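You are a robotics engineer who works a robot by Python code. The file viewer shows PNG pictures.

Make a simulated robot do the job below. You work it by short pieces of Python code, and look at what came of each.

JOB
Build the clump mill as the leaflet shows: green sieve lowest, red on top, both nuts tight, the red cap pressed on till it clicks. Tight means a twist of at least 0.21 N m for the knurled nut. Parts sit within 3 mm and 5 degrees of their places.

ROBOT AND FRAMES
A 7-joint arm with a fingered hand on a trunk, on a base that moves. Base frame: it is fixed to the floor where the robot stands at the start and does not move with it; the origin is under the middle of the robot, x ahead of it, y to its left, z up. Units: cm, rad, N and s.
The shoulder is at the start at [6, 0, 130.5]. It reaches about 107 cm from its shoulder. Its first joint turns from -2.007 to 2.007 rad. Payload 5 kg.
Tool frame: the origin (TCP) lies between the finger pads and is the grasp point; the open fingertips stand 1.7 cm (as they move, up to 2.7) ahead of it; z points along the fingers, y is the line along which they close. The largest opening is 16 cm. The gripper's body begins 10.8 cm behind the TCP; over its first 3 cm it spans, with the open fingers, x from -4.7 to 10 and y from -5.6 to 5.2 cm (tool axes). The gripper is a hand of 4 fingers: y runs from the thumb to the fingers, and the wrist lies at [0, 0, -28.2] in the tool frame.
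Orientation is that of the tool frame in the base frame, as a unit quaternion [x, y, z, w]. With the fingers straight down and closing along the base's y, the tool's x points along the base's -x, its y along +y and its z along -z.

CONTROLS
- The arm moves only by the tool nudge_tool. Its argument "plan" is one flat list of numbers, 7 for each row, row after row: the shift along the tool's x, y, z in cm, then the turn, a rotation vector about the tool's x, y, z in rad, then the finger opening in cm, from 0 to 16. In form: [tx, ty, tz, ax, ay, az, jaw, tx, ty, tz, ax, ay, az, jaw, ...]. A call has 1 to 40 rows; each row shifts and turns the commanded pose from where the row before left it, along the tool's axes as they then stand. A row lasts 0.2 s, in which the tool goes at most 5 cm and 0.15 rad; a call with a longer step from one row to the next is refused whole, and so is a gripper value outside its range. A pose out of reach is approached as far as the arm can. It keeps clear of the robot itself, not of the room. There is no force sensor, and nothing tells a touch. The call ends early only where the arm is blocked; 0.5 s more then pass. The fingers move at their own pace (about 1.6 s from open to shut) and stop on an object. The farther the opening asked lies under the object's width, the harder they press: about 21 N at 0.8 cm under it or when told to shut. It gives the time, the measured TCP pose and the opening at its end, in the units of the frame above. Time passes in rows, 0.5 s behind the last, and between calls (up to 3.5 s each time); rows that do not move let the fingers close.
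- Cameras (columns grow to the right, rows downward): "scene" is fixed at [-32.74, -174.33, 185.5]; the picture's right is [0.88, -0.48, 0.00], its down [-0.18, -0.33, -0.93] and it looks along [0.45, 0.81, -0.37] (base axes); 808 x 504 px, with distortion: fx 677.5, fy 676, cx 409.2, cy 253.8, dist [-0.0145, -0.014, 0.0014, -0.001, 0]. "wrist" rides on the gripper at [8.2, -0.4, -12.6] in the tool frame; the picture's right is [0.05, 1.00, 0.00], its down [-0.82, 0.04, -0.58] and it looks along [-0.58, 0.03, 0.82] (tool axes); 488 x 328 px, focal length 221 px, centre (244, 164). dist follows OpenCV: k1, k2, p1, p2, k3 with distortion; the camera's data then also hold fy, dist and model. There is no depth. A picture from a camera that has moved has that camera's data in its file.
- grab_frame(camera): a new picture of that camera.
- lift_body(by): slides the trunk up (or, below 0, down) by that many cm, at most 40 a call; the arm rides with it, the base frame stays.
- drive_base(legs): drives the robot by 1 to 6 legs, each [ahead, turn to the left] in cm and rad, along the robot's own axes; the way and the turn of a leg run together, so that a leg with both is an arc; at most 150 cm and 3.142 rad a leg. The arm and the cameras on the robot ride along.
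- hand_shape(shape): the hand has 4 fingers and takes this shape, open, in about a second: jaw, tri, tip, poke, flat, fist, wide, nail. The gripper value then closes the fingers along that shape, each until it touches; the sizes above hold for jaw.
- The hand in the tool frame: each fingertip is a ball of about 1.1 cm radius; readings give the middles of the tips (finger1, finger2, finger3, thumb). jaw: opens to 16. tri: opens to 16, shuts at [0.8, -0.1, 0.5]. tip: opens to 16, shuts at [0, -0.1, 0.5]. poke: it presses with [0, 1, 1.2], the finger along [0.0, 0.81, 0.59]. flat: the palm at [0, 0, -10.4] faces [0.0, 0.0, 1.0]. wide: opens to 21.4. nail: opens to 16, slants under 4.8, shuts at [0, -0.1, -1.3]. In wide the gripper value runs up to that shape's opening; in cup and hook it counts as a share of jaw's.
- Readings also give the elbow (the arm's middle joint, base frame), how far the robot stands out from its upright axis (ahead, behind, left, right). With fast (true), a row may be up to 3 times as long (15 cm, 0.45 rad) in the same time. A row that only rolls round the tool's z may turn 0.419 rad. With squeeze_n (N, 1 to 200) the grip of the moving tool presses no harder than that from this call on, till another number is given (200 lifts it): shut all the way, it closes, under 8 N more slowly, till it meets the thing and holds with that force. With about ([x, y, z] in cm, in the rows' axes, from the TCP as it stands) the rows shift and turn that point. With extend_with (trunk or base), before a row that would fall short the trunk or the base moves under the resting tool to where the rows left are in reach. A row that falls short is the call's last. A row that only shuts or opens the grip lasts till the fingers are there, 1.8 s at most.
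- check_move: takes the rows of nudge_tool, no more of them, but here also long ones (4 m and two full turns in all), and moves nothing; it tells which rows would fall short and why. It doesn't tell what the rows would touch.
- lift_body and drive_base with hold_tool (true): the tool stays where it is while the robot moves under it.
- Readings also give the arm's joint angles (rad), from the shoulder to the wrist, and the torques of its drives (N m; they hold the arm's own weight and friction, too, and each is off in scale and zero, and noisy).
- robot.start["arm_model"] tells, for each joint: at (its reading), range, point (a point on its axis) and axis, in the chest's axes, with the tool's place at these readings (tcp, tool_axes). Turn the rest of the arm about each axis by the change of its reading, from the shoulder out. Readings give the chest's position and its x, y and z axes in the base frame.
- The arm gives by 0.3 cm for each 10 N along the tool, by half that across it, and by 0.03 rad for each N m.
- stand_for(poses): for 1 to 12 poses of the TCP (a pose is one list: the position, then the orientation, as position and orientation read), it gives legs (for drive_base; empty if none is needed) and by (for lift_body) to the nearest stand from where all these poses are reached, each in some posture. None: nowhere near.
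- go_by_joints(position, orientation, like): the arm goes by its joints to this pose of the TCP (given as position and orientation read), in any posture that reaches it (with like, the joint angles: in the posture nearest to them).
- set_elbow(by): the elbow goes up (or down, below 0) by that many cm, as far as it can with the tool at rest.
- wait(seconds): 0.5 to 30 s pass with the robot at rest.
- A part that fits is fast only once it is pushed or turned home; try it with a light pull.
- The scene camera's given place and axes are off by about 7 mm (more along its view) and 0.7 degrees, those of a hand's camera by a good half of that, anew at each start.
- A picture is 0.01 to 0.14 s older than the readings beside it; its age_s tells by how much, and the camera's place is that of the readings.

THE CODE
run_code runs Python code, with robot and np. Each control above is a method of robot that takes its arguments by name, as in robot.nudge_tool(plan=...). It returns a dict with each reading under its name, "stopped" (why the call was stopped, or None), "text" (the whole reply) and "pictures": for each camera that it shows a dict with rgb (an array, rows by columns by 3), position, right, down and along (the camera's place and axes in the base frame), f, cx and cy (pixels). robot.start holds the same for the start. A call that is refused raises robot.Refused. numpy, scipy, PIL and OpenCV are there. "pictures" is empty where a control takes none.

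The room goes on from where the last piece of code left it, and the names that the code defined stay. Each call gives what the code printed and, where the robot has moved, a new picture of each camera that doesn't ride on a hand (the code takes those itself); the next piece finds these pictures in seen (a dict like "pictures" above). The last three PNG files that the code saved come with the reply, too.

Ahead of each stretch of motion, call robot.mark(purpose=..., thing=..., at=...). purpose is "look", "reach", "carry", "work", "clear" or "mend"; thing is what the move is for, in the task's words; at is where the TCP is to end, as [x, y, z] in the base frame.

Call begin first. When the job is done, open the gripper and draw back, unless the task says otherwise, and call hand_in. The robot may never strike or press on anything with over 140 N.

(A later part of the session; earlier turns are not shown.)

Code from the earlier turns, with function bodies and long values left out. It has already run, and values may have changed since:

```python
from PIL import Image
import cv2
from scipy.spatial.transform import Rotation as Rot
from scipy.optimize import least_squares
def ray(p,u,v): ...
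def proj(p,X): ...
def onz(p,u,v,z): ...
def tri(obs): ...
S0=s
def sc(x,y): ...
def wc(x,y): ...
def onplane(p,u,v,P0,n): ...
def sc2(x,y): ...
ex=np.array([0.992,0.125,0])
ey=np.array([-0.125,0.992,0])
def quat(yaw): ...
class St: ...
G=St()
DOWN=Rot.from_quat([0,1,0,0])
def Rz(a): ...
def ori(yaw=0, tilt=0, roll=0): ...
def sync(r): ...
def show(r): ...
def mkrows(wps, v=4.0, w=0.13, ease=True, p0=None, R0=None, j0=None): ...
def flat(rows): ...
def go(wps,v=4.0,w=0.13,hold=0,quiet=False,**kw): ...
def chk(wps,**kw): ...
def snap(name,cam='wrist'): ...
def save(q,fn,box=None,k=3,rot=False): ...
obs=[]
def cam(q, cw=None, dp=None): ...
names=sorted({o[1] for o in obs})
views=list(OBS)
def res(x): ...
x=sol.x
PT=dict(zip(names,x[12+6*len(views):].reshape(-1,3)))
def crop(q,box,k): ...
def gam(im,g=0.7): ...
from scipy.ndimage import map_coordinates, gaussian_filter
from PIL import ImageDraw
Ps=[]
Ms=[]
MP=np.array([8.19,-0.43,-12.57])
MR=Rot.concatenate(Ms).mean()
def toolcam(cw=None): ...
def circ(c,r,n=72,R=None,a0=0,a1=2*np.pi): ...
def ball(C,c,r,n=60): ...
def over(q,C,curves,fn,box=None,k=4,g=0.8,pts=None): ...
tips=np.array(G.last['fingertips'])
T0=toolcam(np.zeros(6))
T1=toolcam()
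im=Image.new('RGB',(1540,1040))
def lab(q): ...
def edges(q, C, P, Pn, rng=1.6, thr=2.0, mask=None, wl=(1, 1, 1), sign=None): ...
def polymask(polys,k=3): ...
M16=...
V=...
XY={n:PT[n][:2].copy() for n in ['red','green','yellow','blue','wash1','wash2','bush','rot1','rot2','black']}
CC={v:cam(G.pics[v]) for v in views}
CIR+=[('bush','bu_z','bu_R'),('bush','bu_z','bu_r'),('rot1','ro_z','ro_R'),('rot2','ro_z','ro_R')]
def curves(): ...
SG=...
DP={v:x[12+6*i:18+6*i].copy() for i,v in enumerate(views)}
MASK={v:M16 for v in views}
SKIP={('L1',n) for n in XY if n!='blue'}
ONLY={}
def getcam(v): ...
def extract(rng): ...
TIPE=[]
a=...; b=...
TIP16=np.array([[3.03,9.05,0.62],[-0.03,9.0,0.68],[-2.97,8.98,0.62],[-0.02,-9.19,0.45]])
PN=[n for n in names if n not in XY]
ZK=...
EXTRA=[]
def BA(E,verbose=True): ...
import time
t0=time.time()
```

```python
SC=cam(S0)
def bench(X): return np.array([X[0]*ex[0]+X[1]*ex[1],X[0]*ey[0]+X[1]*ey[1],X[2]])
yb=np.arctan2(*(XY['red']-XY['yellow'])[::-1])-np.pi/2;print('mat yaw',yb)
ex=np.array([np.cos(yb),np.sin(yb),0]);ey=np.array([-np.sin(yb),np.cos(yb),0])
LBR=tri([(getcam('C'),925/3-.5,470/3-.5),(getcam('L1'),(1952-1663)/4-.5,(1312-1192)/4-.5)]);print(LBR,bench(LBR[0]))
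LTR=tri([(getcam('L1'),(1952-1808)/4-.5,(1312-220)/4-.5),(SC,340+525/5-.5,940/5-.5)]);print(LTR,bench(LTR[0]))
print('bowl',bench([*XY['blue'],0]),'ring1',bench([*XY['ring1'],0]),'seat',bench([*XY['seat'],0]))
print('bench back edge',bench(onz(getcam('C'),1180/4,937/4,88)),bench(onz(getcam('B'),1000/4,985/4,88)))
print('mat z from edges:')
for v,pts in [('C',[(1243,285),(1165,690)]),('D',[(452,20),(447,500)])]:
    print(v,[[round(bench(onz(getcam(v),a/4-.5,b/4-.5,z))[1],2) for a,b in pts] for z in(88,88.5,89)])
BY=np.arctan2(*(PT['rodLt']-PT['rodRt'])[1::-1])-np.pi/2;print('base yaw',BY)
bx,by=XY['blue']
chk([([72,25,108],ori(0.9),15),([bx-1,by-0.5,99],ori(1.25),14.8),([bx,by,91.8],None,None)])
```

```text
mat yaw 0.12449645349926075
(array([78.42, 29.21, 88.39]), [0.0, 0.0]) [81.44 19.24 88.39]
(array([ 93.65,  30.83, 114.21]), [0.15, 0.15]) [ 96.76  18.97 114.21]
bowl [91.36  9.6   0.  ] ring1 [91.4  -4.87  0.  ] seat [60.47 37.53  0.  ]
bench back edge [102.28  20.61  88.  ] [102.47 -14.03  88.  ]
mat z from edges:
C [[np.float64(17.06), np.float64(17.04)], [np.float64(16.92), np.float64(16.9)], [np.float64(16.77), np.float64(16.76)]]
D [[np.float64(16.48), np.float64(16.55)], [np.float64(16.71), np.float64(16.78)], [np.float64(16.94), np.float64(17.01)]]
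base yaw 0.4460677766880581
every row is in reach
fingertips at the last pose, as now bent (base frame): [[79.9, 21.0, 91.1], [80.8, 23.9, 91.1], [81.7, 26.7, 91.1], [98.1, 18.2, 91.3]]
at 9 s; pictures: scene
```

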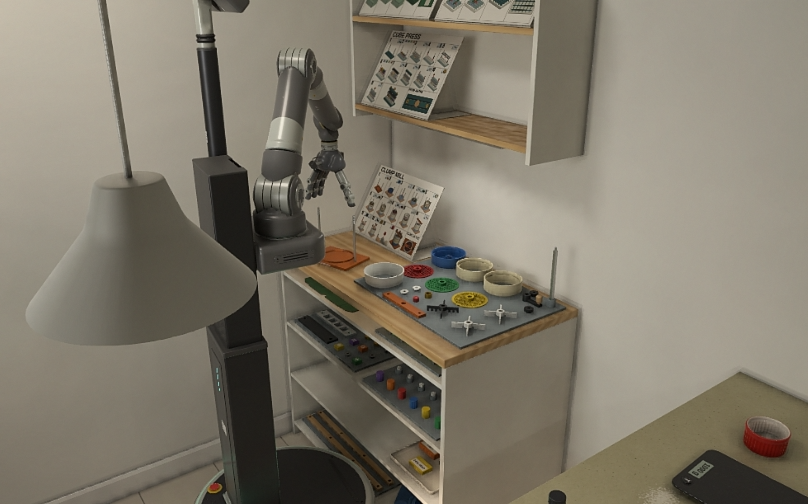

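```python
def resync(r=None):
    # keep commanded orientation, but pull the believed position to the reading
    pass
robot.mark(purpose='reach',thing='blue bowl',at=[bx,by,92.2])
sync(G.last)
go([([62,35,112],ori(0.65),15.6),([74,23,106],ori(1.0),15.2),([bx-1.5,by-0.5,99.5],ori(1.25),15.0),([bx,by,98],None,15.0,2)])
q=snap('E');DP['E']=np.zeros(6);MASK['E']=cv2.dilate(M16.astype(np.uint8),np.ones((3,25)))>0
print(G.last['fingertips'])
over(q,getcam('E'),curves(),'a.png',k=4)
```

```text
t 12.5 pos [89.4, 20.99, 98.0] err [-0.06  0.12  0.  ] rerr [-0.004, 0.002, 0.003] grip 14.94 stopped None
  q [-0.234, 1.117, 0.119, 1.023, -0.456, 1.189, -2.789] tau [0.86, -38.62, 1.12, -9.44, 0.06, 0.17, 0.09] elbow [56.37, 9.0, 144.1] chest [14.9, -0.02, 130.5]
[[2.93, 8.57, 0.66], [-0.12, 8.56, 0.7], [-3.02, 8.53, 0.74], [-0.03, -8.65, 0.37]]
at 12 s; pictures: scene, a.png
```

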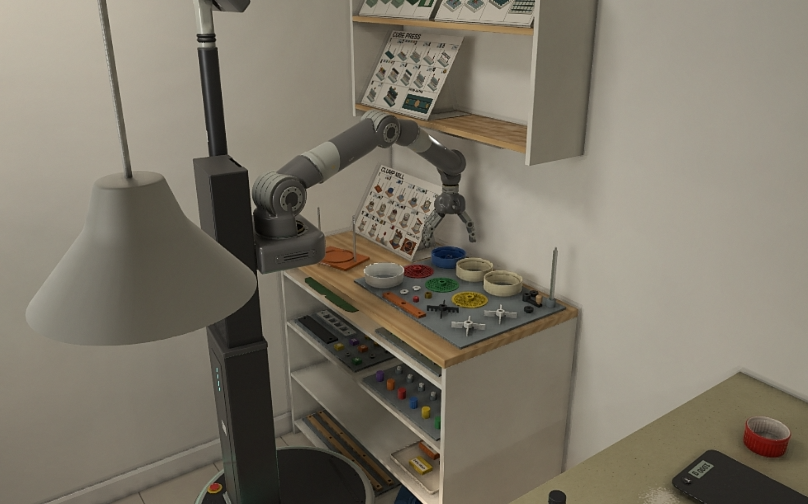

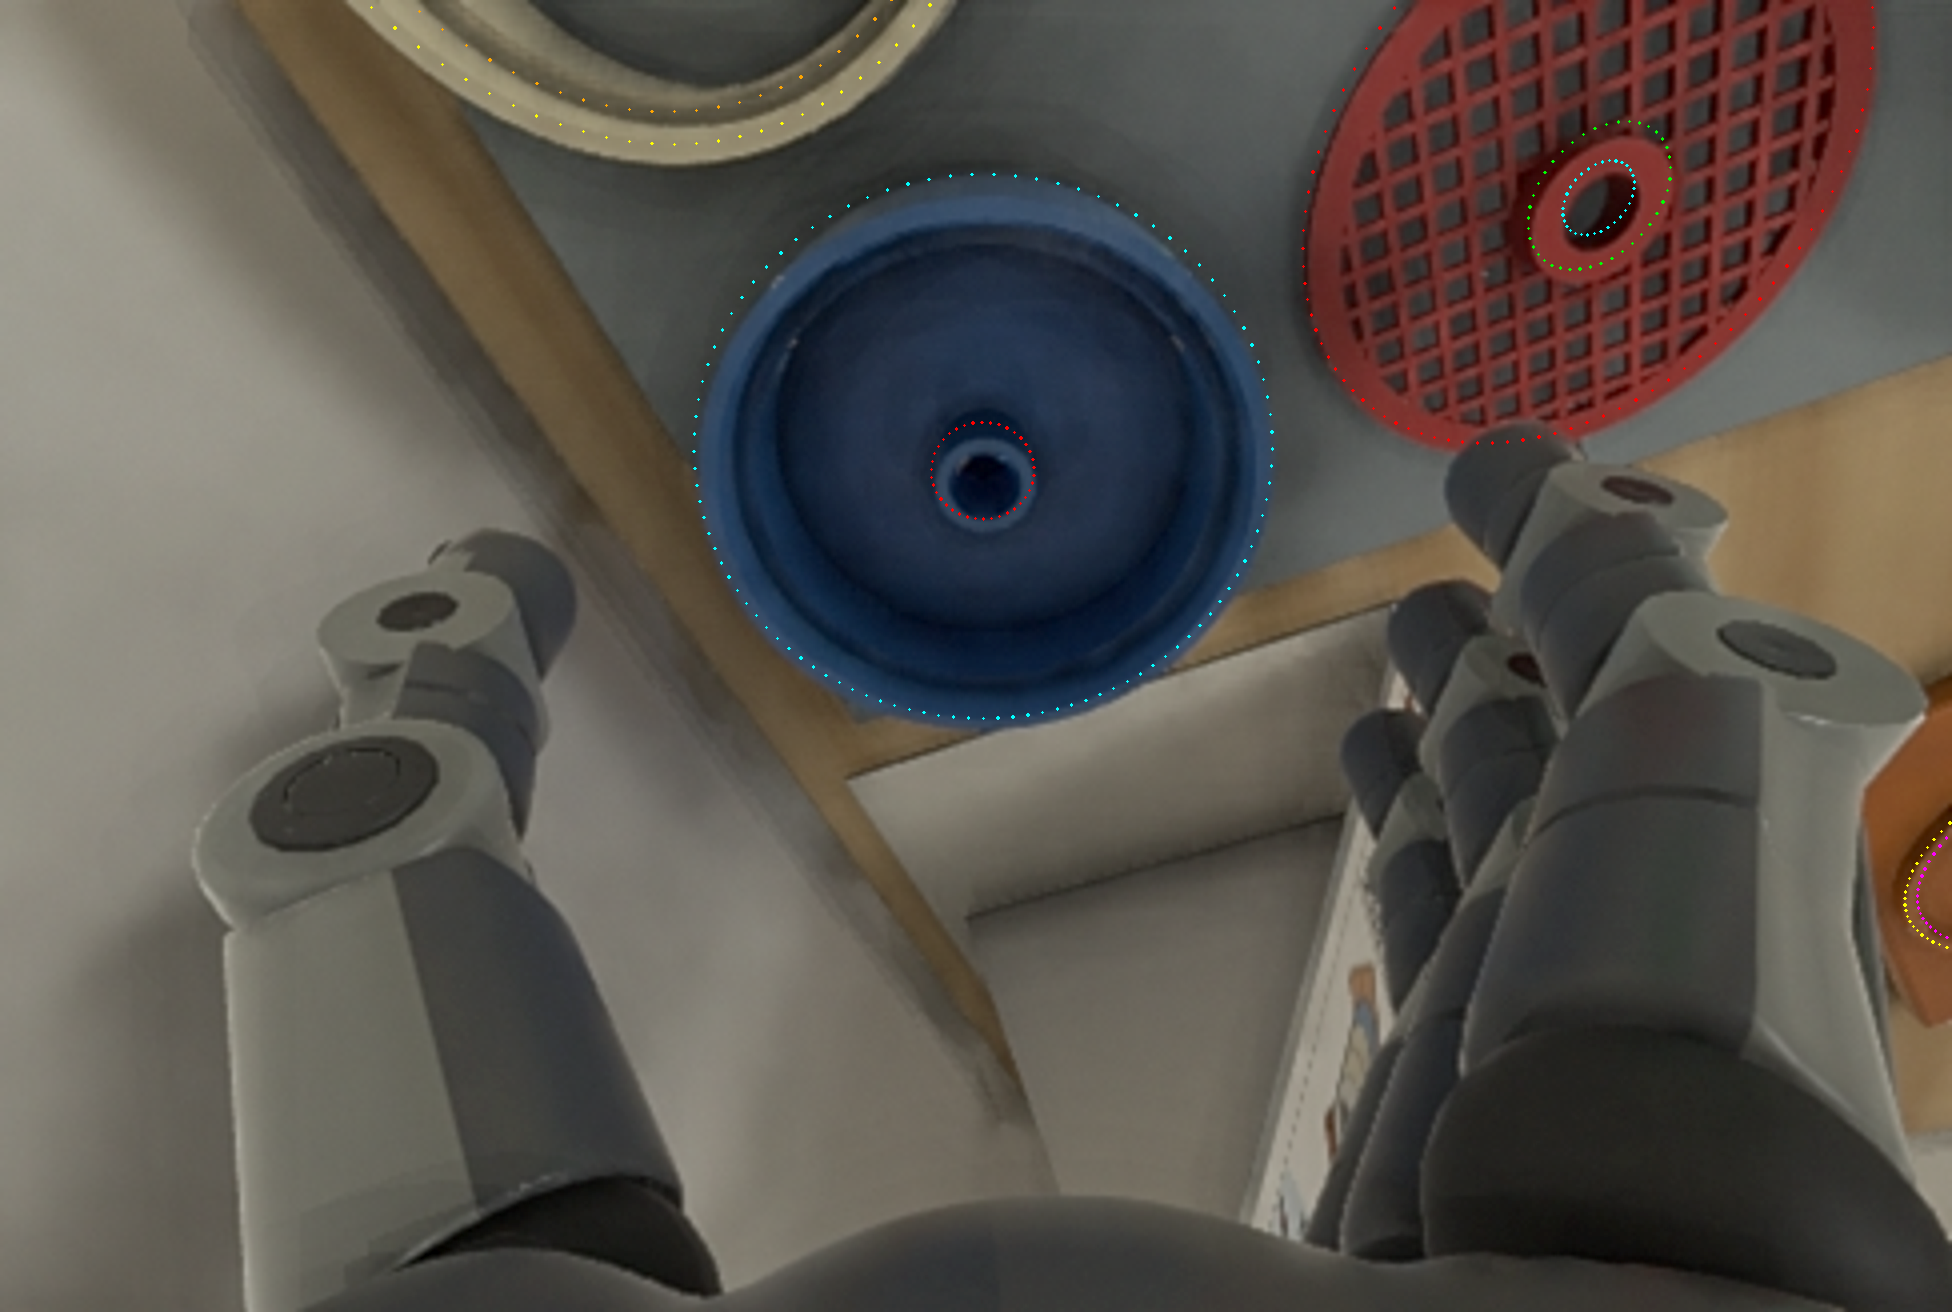

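```python
for nm,(a,b) in dict(blue=(986,484),red=(1602,213)).items(): obs.append(('E',nm,a/4-.5,b/4-.5))
def alignview(v,pts):
    # quick pose offset of one view from clicked points {name:(u,v)}
    def f(d):
        C=cam(G.pics[v],G.cw,d)
        return np.concatenate([(proj(C,X)[0]-uv)/0.3 for X,uv in pts]+[d[:3]/0.3,d[3:]/0.003])
    DP[v]=least_squares(f,DP[v]).x
alignview('E',[([*XY['blue'],V['bh_z']],(986/4-.5,484/4-.5)),([*XY['red'],V['hub_z']],(1602/4-.5,213/4-.5))]);print(DP['E'])
ONLY['E']={'blue','red','ring1'}
for rng in(2.0,1.2): BA(extract(rng),rng==1.2)
over(q,getcam('E'),curves(),'a.png',k=4)
```

```text
[ 0.01 -0.25 -0.15 -0.   -0.    0.  ]
rms 0.4779008258927611 cw [-0.1506, -0.1887, -0.6636, 0.0031, -0.0004, -0.0005] sd [0.0694, 0.0701, 0.1016, 0.0012, 0.001, 0.0012]
{'sv_z': 89.11, 'sv_R': 5.86, 'hub_z': 90.17, 'hub_R': 1.41, 'hub_r': 0.73, 'bowl_z': 92.76, 'R': 6.42, 'Ri': 5.92, 'ring_z': 92.98, 'bh_z': 91.39, 'bh_R': 1.2, 'hop_z': 93.1, 'hop_R': 7.02, 'hop_Ri': 6.58, 'wa_z': 89.86, 'wa_R': 1.38, 'wa_r': 0.43, 'bu_z': 90.25, 'bu_R': 1.2, 'bu_r': 0.72, 'seat_z': 89.94, 'seat_R': 6.39, 'seat_r': 6.0, 'ro_z': 90.82, 'ro_R': 1.3}
{'red': [75.14, 18.98], 'green': [76.86, 4.75], 'yellow': [78.76, -9.62], 'blue': [89.36, 21.02], 'wash1': [62.26, 4.61], 'wash2': [67.22, 5.25], 'bush': [68.07, -1.19], 'rot1': [67.77, -25.68], 'rot2': [80.62, -24.0], 'black': [66.83, -12.45], 'ring1': [91.21, 6.64], 'ring2': [93.07, -7.73], 'hop': [60.93, 17.05], 'seat': [55.19, 44.81]}
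{'barC': [57.88, -3.02, 89.69], 'barL': [56.82, 5.67, 89.54], 'barR': [59.01, -11.56, 89.73], 'bc1': [53.17, 33.06, 89.17], 'bc2': [44.67, 50.78, 88.87], 'bc3': [57.11, 56.82, 88.97], 'bc4': [65.62, 38.84, 88.99], 'cap': [63.04, -1.85, 89.89], 'corner': [52.72, -36.73, 87.53], 'cornerL': [39.26, 68.11, 87.64], 'crank': [95.03, -18.29, 90.79], 'knob': [95.45, -23.88, 92.2], 'matc': [59.89, -33.87, 88.37], 'nut1': [90.39, -25.5, 89.89], 'nut2': [99.12, -16.9, 89.84], 'rodLb': [51.49, 52.52, 89.54], 'rodLt': [51.49, 52.53, 107.19], 'rodRb': [58.92, 37.06, 89.35], 'rodRt': [58.91, 37.09, 107.19]}
{'W0': [0.1, 0.027, 0.049, 0.001, 0.001, 0.001], 'A': [-0.059, 0.045, 0.019, 0.0, 0.001, 0.001], 'B': [-0.01, -0.112, -0.064, 0.0, 0.0, -0.0], 'C': [0.071, 0.101, -0.005, 0.0, -0.001, 0.001], 'D': [-0.031, -0.042, 0.05, -0.001, 0.0, -0.002], 'L1': [0.005, 0.039, 0.01, 0.0, -0.001, 0.001], 'E': [-0.024, -0.109, -0.119, 0.001, -0.001, -0.001]}
at 12 s; pictures: a.png
```

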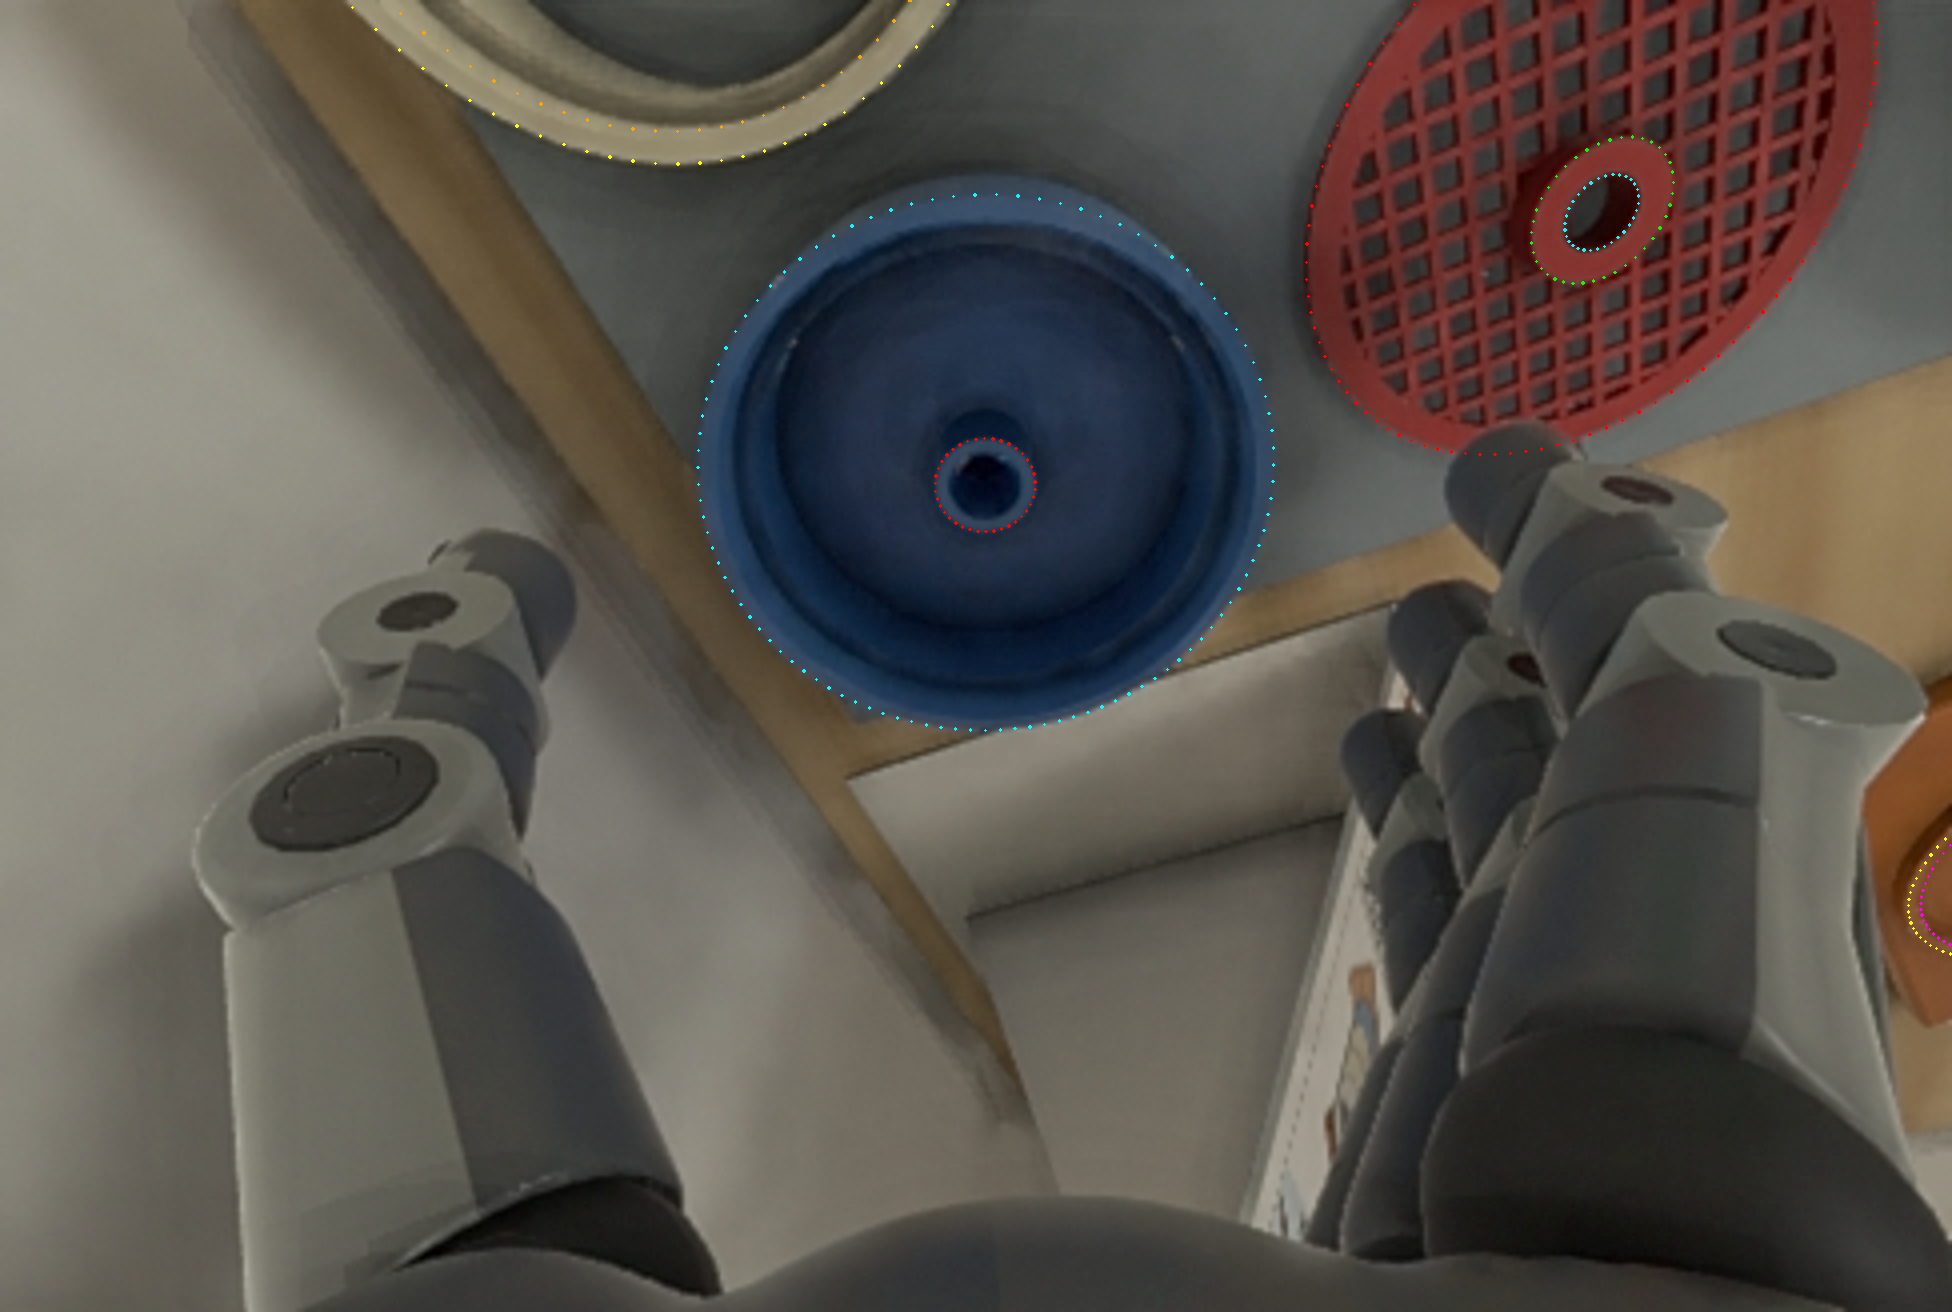

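```python
def Mof(C): return np.array([C['right'],C['down'],C['along']]).T
def toolpose(C):
    T=toolcam();R=Mof(C)@Mof(T).T
    return C['position']-R@T['position'],Rot.from_matrix(R)
p_,R_=toolpose(getcam('E'));print(p_,(R_*G.R.inv()).as_rotvec().round(4).tolist())
G.p=p_
bx,by=XY['blue']
go([([bx,by,92.0],None,None,2.0)])
r=go([(None,None,0)],squeeze_n=10,hold=1);print(r['fingertips'])
q=snap('F');over(q,cam(q),curves(),'a.png',k=3)
```

```text
[89.34 20.97 98.05] [-0.0015, 0.0033, 0.0004]
t 13.7 pos [89.55, 20.82, 91.93] err [ 0.19 -0.2  -0.07] rerr [-0.004, 0.002, 0.003] grip 14.94 stopped None
  q [-0.232, 1.225, 0.124, 0.977, -0.449, 1.114, -2.758] tau [0.84, -38.2, 1.98, -9.76, 0.09, 0.25, 0.17] elbow [57.59, 9.49, 140.04] chest [14.92, -0.01, 130.5]
t 15.6 pos [89.55, 20.81, 91.95] err [ 0.19 -0.21 -0.05] rerr [-0.003, 0.0, 0.003] grip 11.71 stopped None
  q [-0.232, 1.223, 0.124, 0.979, -0.449, 1.11, -2.758] tau [-0.01, -37.84, 1.08, -10.11, -0.17, 0.22, 0.05] elbow [57.34, 9.26, 140.14] chest [14.93, -0.01, 130.5]
[[3.01, 6.49, 0.62], [0.03, 7.34, 0.62], [-2.98, 6.61, 0.59], [-0.06, -7.52, 0.42]]
at 16 s; pictures: scene, a.png
```

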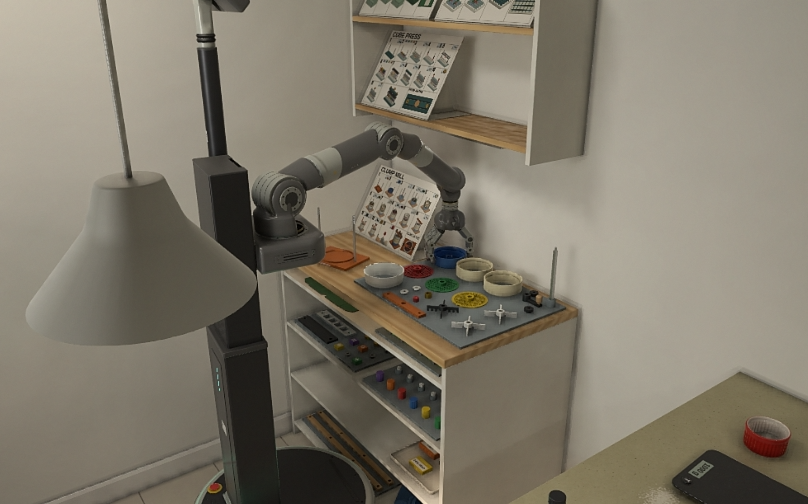

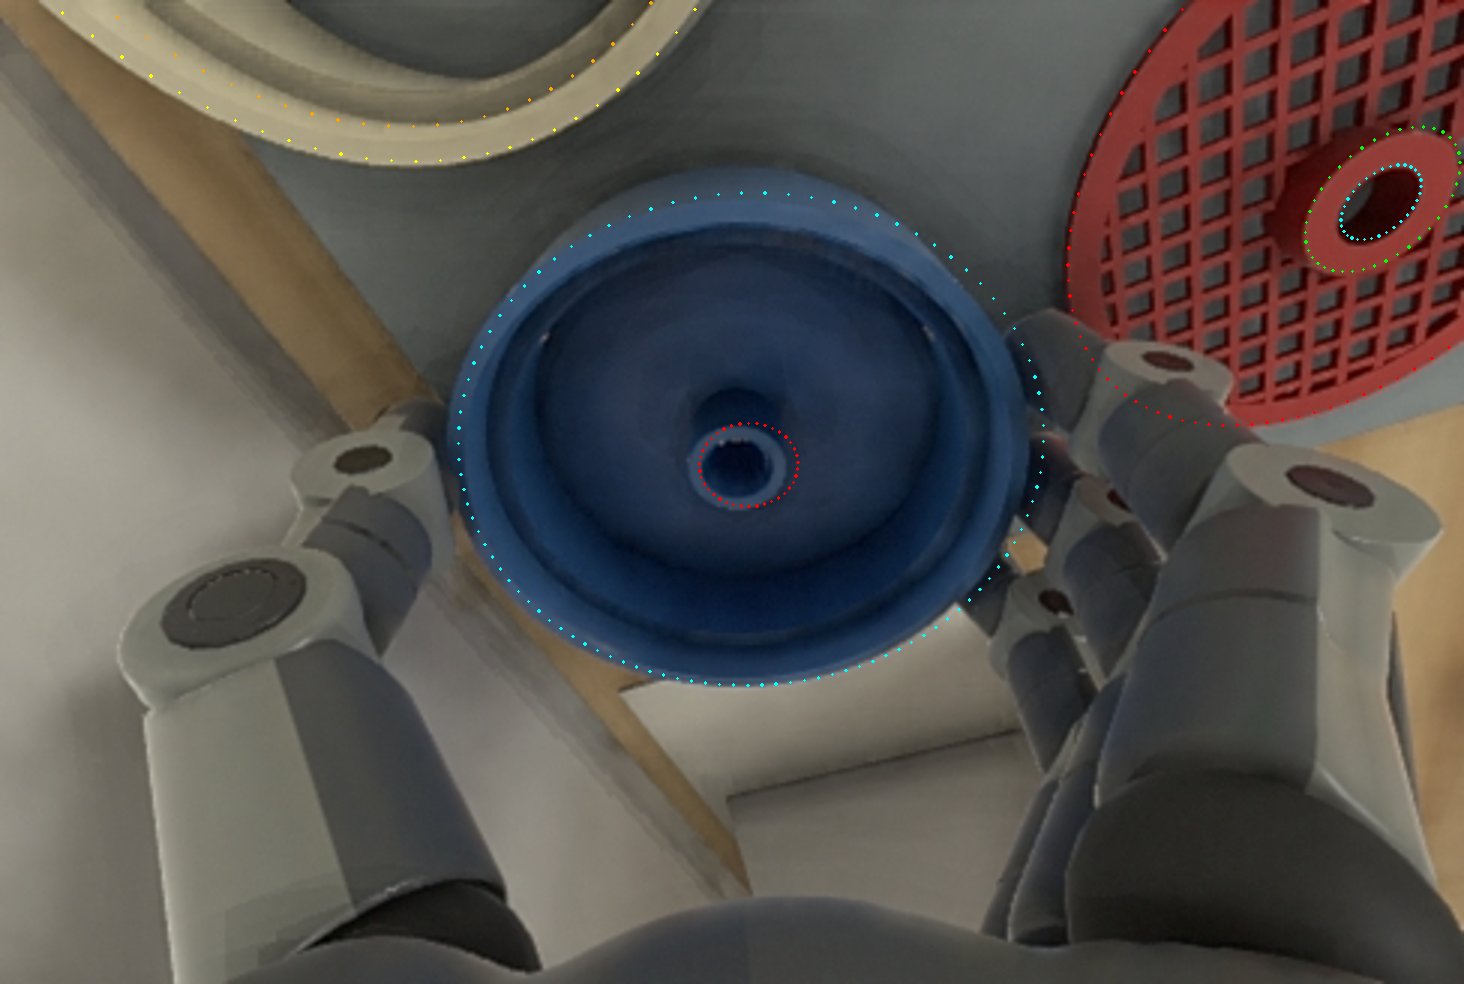

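```python
def fitobj(q,C,circs,c0,R0=None,sig=(1,1,1,0.05),mask=None,rngs=(3,2,1.2,1.0),thr=1.5):
    # circs: (dz, r, sign or None[, a0, a1]); pose: centre + tilt, about R0
    R0=Rot.identity() if R0 is None else R0;x=np.zeros(5);c0=np.array(c0,float)
    def pose(x): return c0+x[:3],R0*Rot.from_rotvec([x[3],x[4],0])
    for rng in rngs:
        c,R=pose(x);E=[]
        for cc_ in circs:
            dz,r_,sg=cc_[:3];a0,a1=cc_[3:5] if len(cc_)>3 else (0,2*np.pi)
            rp=r_/((c-C['position'])@C['along'])*220;N=max(4,int(np.clip(rp*2.5,12,90)*(a1-a0)/6.28))
            a=np.linspace(a0,a1,N,endpoint=False)
            U=np.stack([r_*np.cos(a),r_*np.sin(a),dz+0*a],1);Un=np.stack([r_*np.cos(a+.01),r_*np.sin(a+.01),dz+0*a],1)
            P=c+R.apply(U);Pn=c+R.apply(Un);uv=proj(C,P);t=proj(C,Pn)-uv
            out=np.sign(np.median(np.sum(np.stack([t[:,1],-t[:,0]],1)*(uv-proj(C,c+R.apply([0,0,dz]))),1)))
            e_,n_,ok=edges(q,C,P,Pn,rng=rng,mask=mask,sign=None if sg is None else np.array(sg)*out,thr=thr)
            E.append((U[ok],e_[ok],n_[ok]))
        U,e_,n_=[np.concatenate([e[i] for e in E]) for i in range(3)]
        def f(x):
            c,R=pose(x)
            return np.concatenate([np.sum((proj(C,c+R.apply(U))-e_)*n_,1)/0.4,x[:3]/np.array(sig[:3]),x[3:]/sig[3]])
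        s_=least_squares(f,x,loss='soft_l1');x=s_.x
    c,R=pose(x);sd=np.sqrt(np.diag(np.linalg.inv(s_.jac.T@s_.jac)))
    return dict(c=c,R=R,n=len(U),rms=float(np.sqrt(np.mean(s_.fun[:-5]**2))*0.4),sd=sd,pts=e_,curves=[c+R.apply(circ([0,0,k[0]],k[1],int(30+10*k[1]))) for k in circs],axis=R.apply([0,0,1]))
def pf(o,t=''): print(t,'c',o['c'].round(3).tolist(),'axis',o['axis'].round(3).tolist(),'n',o['n'],'rms',round(o['rms'],2),'sd',o['sd'].round(3).tolist())
BOWL=[(0,6.42,None),(V['bh_z']-V['bowl_z'],1.2,(-1,0,0))]
o=fitobj(q,toolcam(),BOWL,[0,-0.1,-0.8],DOWN);pf(o,'on mat')
sx,sy=XY['seat'];G.p=np.array(G.last['position'])
robot.mark(purpose='carry',thing='blue bowl',at=[sx,sy,92.8])
go([([bx-0.3,by,96],None,None,2),([bx-5,by,102],None,None),([72,26,111],ori(1.3),None),([61,38,113],ori(1.35),None),([sx,sy,112],None,None),([sx,sy,101],None,None,3)])
q=snap('G');o=fitobj(q,toolcam(),BOWL,o['c'],DOWN);pf(o,'held');print(G.last['fingertips'])
C=cam(q)
def rodc(): return [np.linspace(PT['rodLt']*[1,1,0]+[0,0,89.3],PT['rodLt'],40),np.linspace(PT['rodRt']*[1,1,0]+[0,0,89.3],PT['rodRt'],40)]
over(q,C,rodc()+[circ([sx,sy,V['seat_z']],6.4)]+[np.array([PT[k] for k in('bc1','bc2','bc3','bc4')])],'a.png',k=4,pts=o['pts'])
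```

```text
on mat c [-0.085, -0.078, -0.814] axis [0.002, 0.003, -1.0] n 128 rms 0.21 sd [0.005, 0.006, 0.011, 0.002, 0.002]
STOPPED time: 18.0
position: [75.17, 23.7, 107.24]
orientation: [-0.599, 0.801, 0.003, -0.012]
grip_width: 11.42
shape: jaw
fingertips: [[3.01, 6.49, 0.62], [0.05, 7.2, 0.58], [-3.06, 6.47, 0.55], [-0.01, -7.4, 0.38]]
joint angles: [-0.291, 0.698, 0.155, 1.583, -0.407, 1.051, -2.639]
joint torques: [3.27, -32.1, 0.05, -16.34, -0.26, 0.45, 0.06]
elbow: [47.31, 8.64, 157.44]
joints allow a turn about the tool's z of: [6.283, -0.698]
trunk travel left (down, up): [-91.3, 7.7]
robot x, y, heading: [14.75, 0.12, 0.005]
stands out: [70.4, 30.2, 34.5, 34.5]
chest position: [14.62, 0.03, 130.51]
chest axes: [[1.0, 0.0051, 0.0023], [-0.0051, 1.0, 0.0003], [-0.0023, -0.0003, 1.0]]
stopped in row 10: the arm was blocked; the commanded pose is now the measured one
held c [-0.122, -0.017, -0.813] axis [-0.007, 0.008, -1.0] n 126 rms 0.25 sd [0.005, 0.006, 0.011, 0.002, 0.002]
[[3.01, 6.49, 0.62], [0.05, 7.2, 0.58], [-3.06, 6.47, 0.55], [-0.01, -7.4, 0.38]]
at 18 s; pictures: scene, a.png
```

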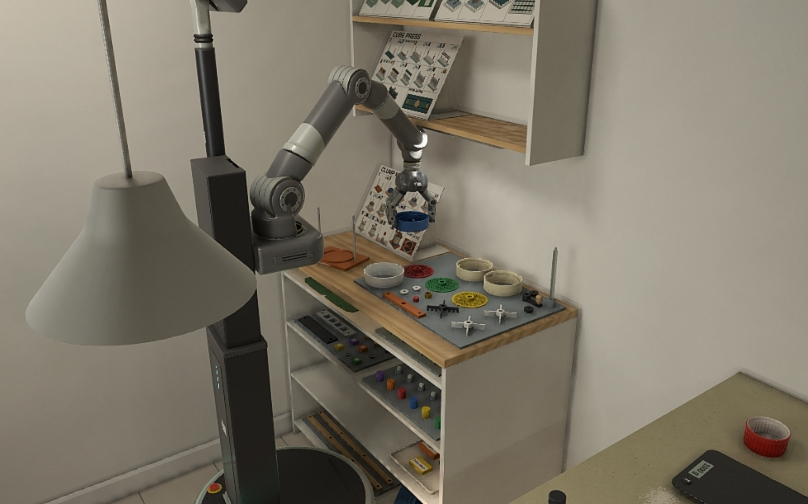

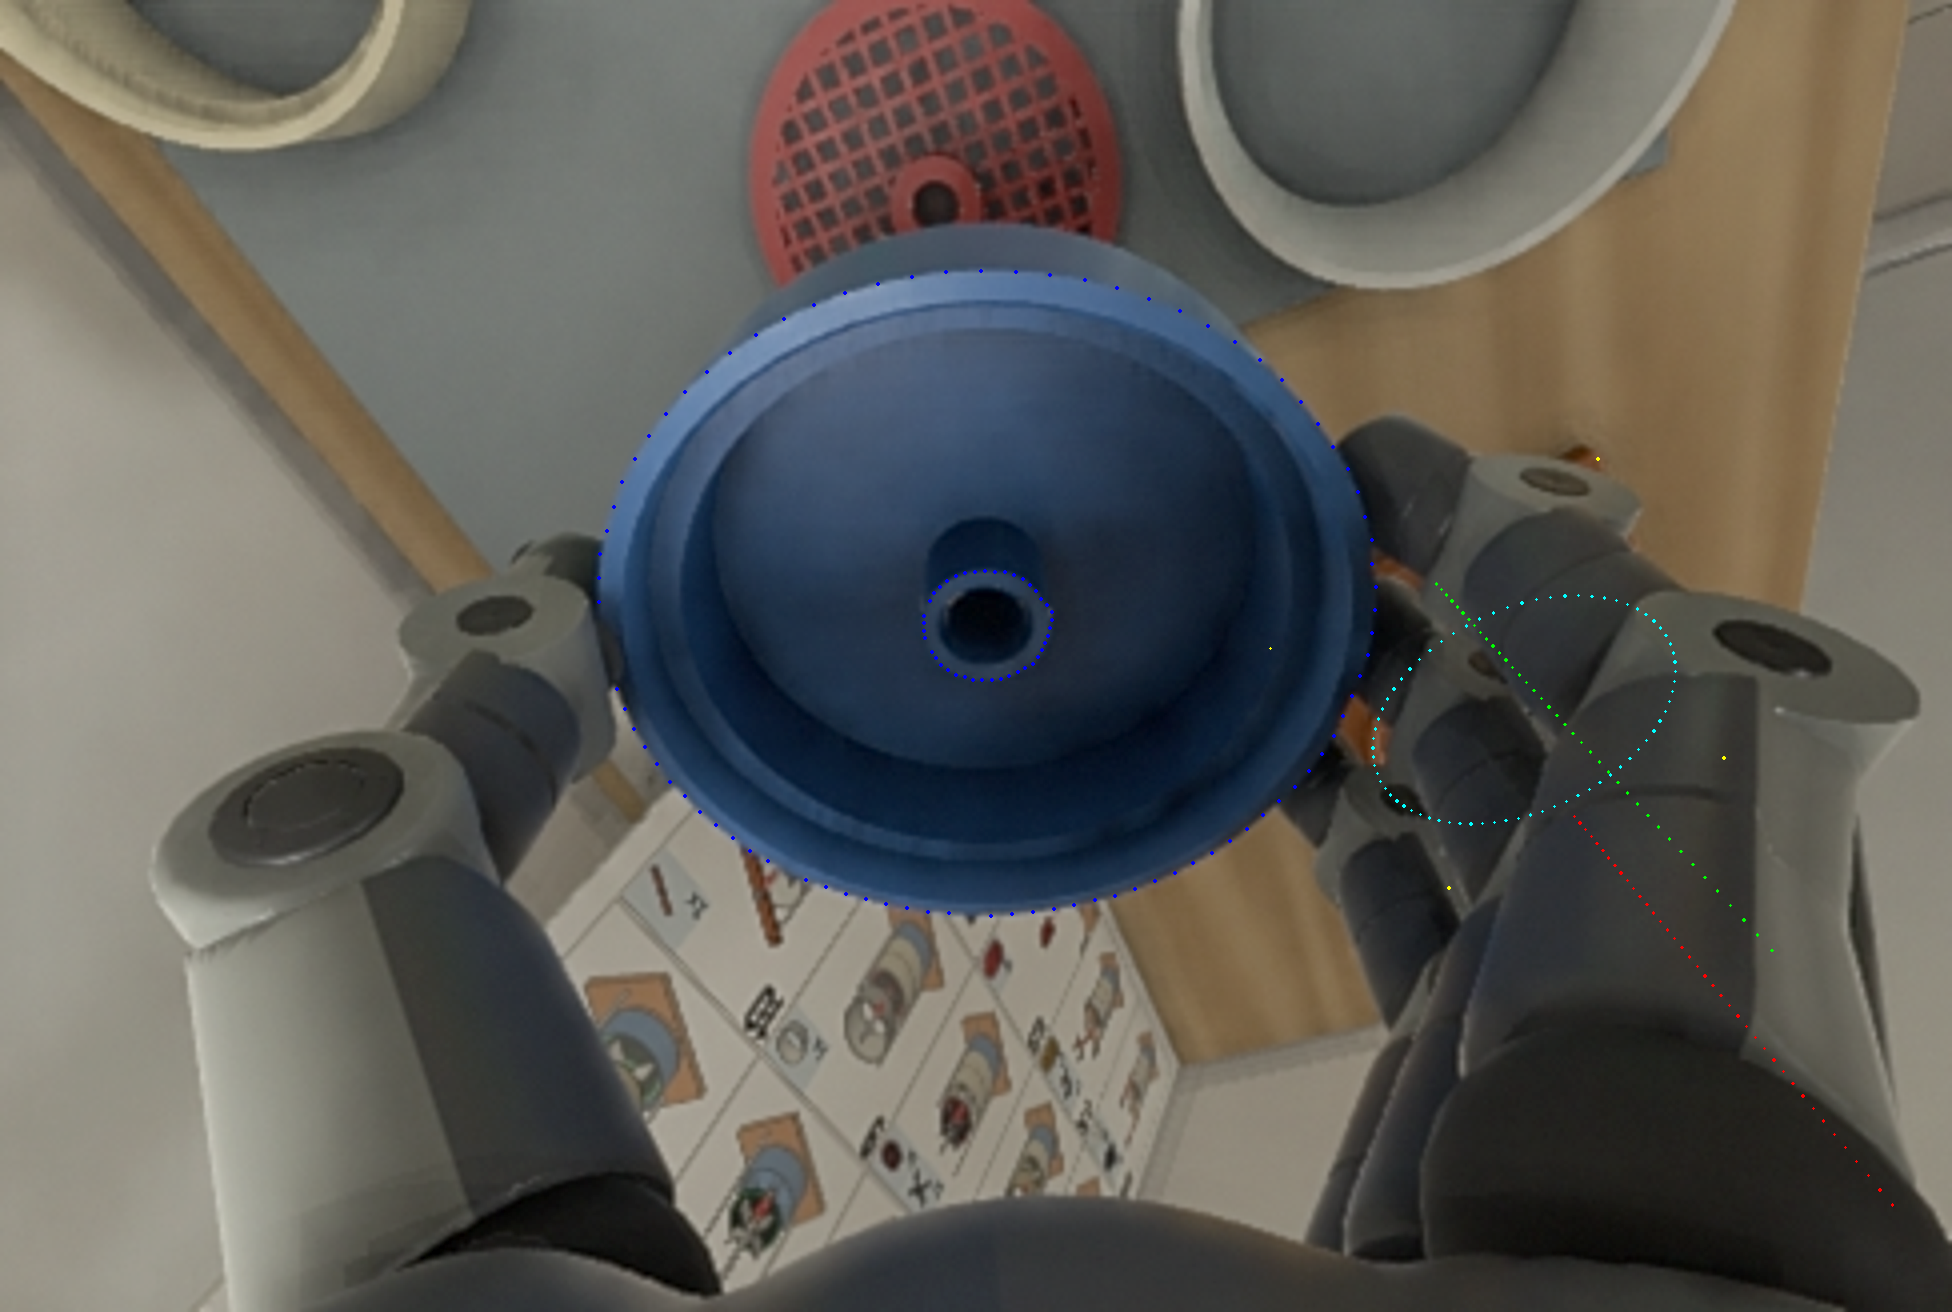

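```python
SC=cam(S0)
def sc2(x,y): return (SC,340+x/5-0.5,y/5-0.5)
B=onplane(*sc2(1220,775),ex*102.6,ex);F=onplane(*sc2(940,828),B,ey);print(bench(B),bench(F))
print(bench(onplane(*sc2(930,765),F,ex)),bench(onplane(*sc2(110,555),F,ex)))
SHX=78.0;SHZ=140.5
def elbow_of(wr):
    ch=np.array(G.last['chest position']);sh=ch+[6,0,0];d=wr-sh;L=np.linalg.norm(d);u=d/L
    a=(38.9**2-39.5**2+L*L)/(2*L);h=np.sqrt(max(38.9**2-a*a,0));up=np.array([0,0,1.])-u*u[2];up/=np.linalg.norm(up)
    return sh+a*u+h*up,L
def shelfgap(p,R):
    wr=np.array(p)+R.apply([0,0,-28.2]);el,L=elbow_of(wr)
    P=np.array([bench(x) for x in np.concatenate([np.linspace(el,wr,20),np.linspace(wr,p+R.apply([0,0,-12]),6)])])
    d=np.sqrt(np.maximum(SHX-P[:,0],0)**2+np.maximum(SHZ-P[:,2],0)**2)
    d2=np.sqrt(np.maximum(SHX-P[:,0],0)**2+np.maximum(137-P[:,2],0)**2+np.maximum(P[:,1]+37,0)**2)
    return min(d.min(),d2.min()),L
print('now',shelfgap(G.p,G.R),elbow_of(G.p+G.R.apply([0,0,-28.2])),G.last['elbow'])
def pathgap(wps,p0=None,R0=None):
    rows,_,_,_=mkrows(wps,2,0.07,p0=p0,R0=R0);p=G.p.copy() if p0 is None else np.array(p0,float);R=G.R if R0 is None else R0;out=[]
    for r_ in rows:
        p=p+R.apply(r_[:3]);R=R*Rot.from_rotvec(r_[3:6]);out.append(shelfgap(p,R))
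    out=np.array(out).reshape(-1,2);return out[:,0].round(1),out[:,1].max(initial=0)
print('old path',pathgap([([bx-5,by,102],None,None),([72,26,111],ori(1.3),None)],[bx,by,96],ori(1.25)))
print('way in',pathgap([([74,23,106],ori(1.0),15.2),([bx-1.5,by-0.5,99.5],ori(1.25),15.0)],[62,35,112],ori(.65)))
print('next',pathgap([([70,23,107],ori(1.3),None),([65,25,112],None,None),([sx+2,sy-5,112.5],ori(1.35),None)]))
S3=np.mean([robot.grab_frame(camera='scene')['pictures']['scene']['rgb'] for _ in range(4)],0)
Image.fromarray(S3.astype(np.uint8)).crop((330,0,600,270)).resize((1350,1350),Image.BICUBIC).save('s.png')
```

```text
[102.6  -39.35 137.13] [ 79.34 -39.35 137.46]
[ 79.34 -38.29 140.83] [ 79.34  47.82 140.32]
now (np.float64(4.101369054017392), np.float64(60.362321055387916)) (array([ 45.99,  11.03, 157.87]), np.float64(60.362321055387916)) [47.31, 8.64, 157.44]
old path (array([7. , 6. , 5.2, 4.4, 4.2, 3.9, 3.7, 3.5, 3.4, 3.3, 3.2, 3.1, 3.6]), np.float64(70.83911727379439))
way in (array([11. , 10. ,  9. ,  8.1,  7.3,  6.7,  6.4,  6.2,  6. ,  5.6,  5.3,  5.1,  5. ,  5. ,  5. ,  5.2,  5.6]), np.float64(70.34573139555934))
next (array([ 5.1,  6.4,  7.8,  8. ,  8.5,  9.3, 10.4, 11.1, 11.7, 12.4, 13. , 13.7, 14.3, 15. , 15.6, 16.3]), np.float64(58.45825920118594))
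at 18 s; pictures: s.png
```

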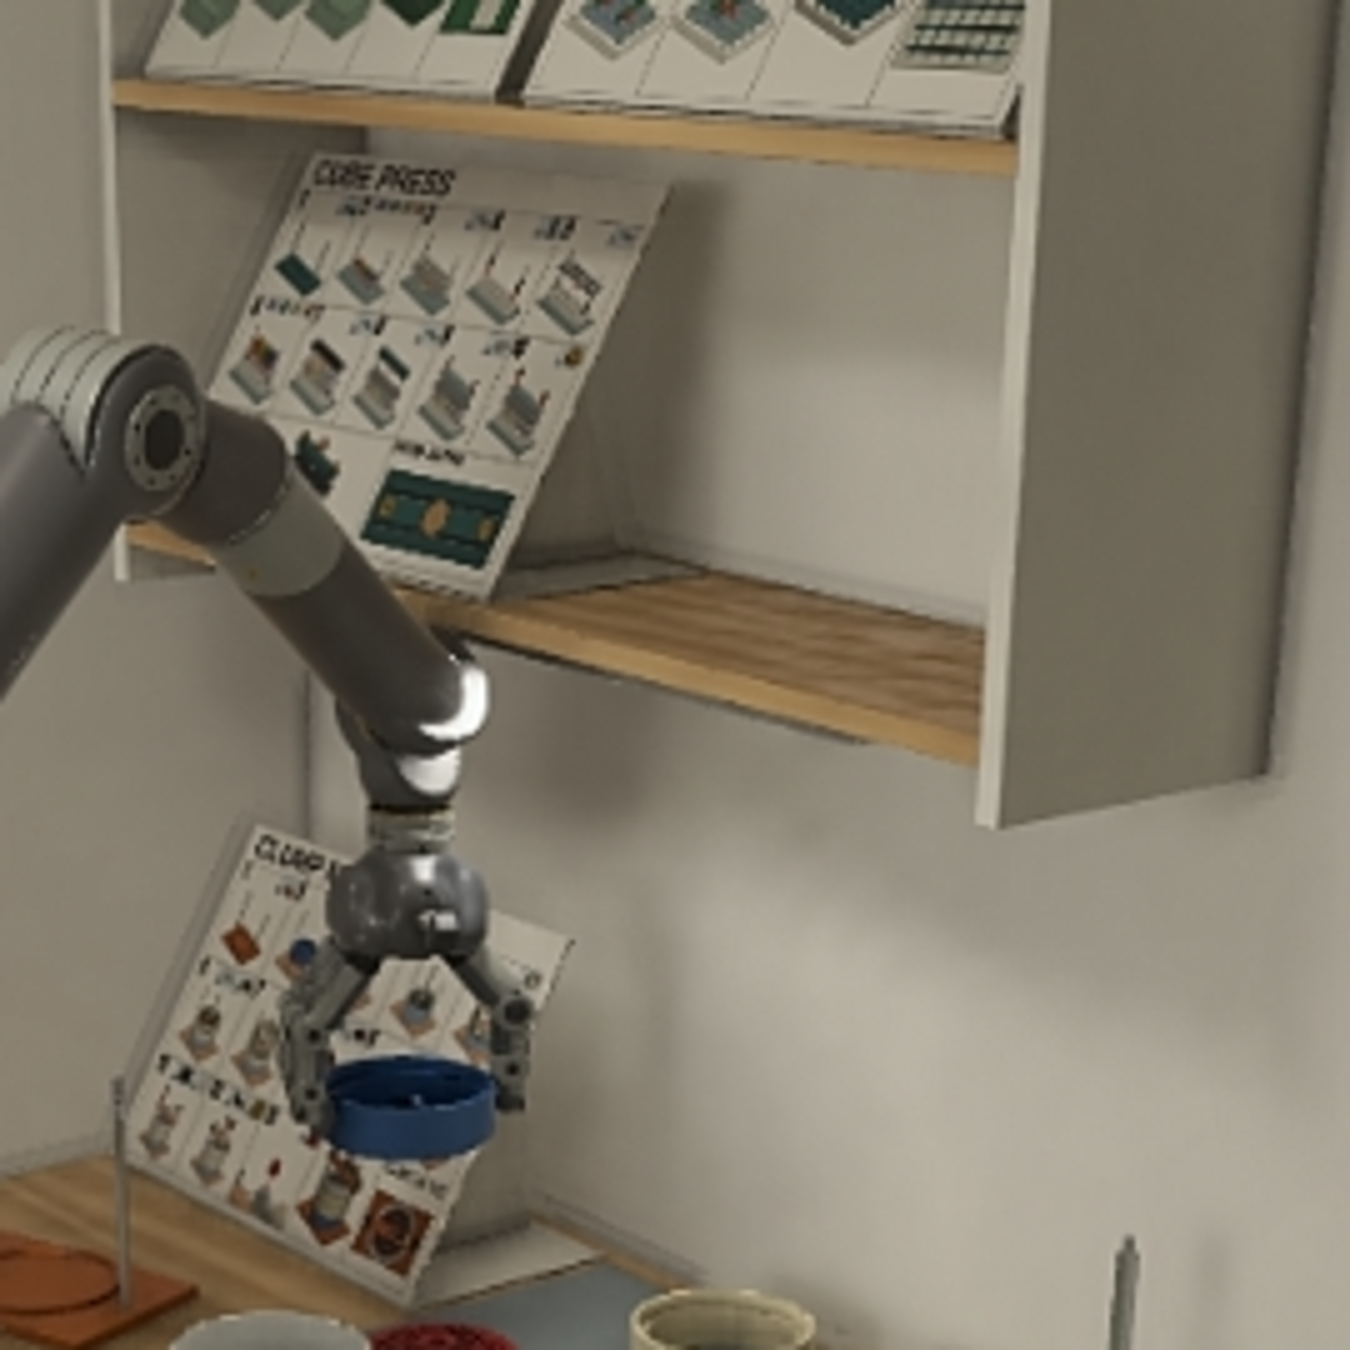

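```python
_go=go
def go(wps,v=4.0,w=0.13,hold=0,quiet=False,gap=6.8,**kw):
    g,L=pathgap(wps)
    assert len(g)==0 or g.min()>=gap,('shelf',g)
    assert L<78,('reach',L)
    r=_go(wps,v,w,hold,quiet,**kw)
    if r['stopped']: raise RuntimeError('stopped')
    return r
robot.mark(purpose='mend',thing='blue bowl',at=[sx,sy,101])
go([([72,23.2,106],ori(1.3),None,3.5),([66,24,109.5],None,None),([62,29,112.5],None,None),([sx+0.5,sy-2,112.5],ori(1.35),None),([sx,sy,110],None,None),([sx,sy,99],None,None,3)],gap=4.5)
q=snap('G');o=fitobj(q,toolcam(),BOWL,o['c'],DOWN);pf(o,'held');print(G.last['fingertips'])
C=cam(q)
over(q,C,rodc()+[circ([sx,sy,V['seat_z']],6.4)]+[np.array([PT[k] for k in('bc1','bc2','bc3','bc4')])],'a.png',k=4,pts=o['pts'])
```

```text
t 21.3 pos [55.77, 44.78, 98.75] err [ 0.58 -0.03 -0.25] rerr [0.003, -0.003, -0.005] grip 11.42 stopped None
  q [-0.731, 0.775, 0.227, 1.723, -0.461, 0.778, -2.019] tau [1.29, -30.77, 2.72, -7.79, 0.01, 0.09, 0.21] elbow [42.33, 20.58, 155.23] chest [14.9, 0.01, 130.34]
held c [-0.135, -0.02, -0.811] axis [-0.008, 0.006, -1.0] n 127 rms 0.22 sd [0.005, 0.006, 0.011, 0.002, 0.002]
[[3.01, 6.49, 0.62], [0.05, 7.2, 0.58], [-3.06, 6.47, 0.55], [-0.01, -7.4, 0.38]]
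at 21 s; pictures: scene, a.png
```

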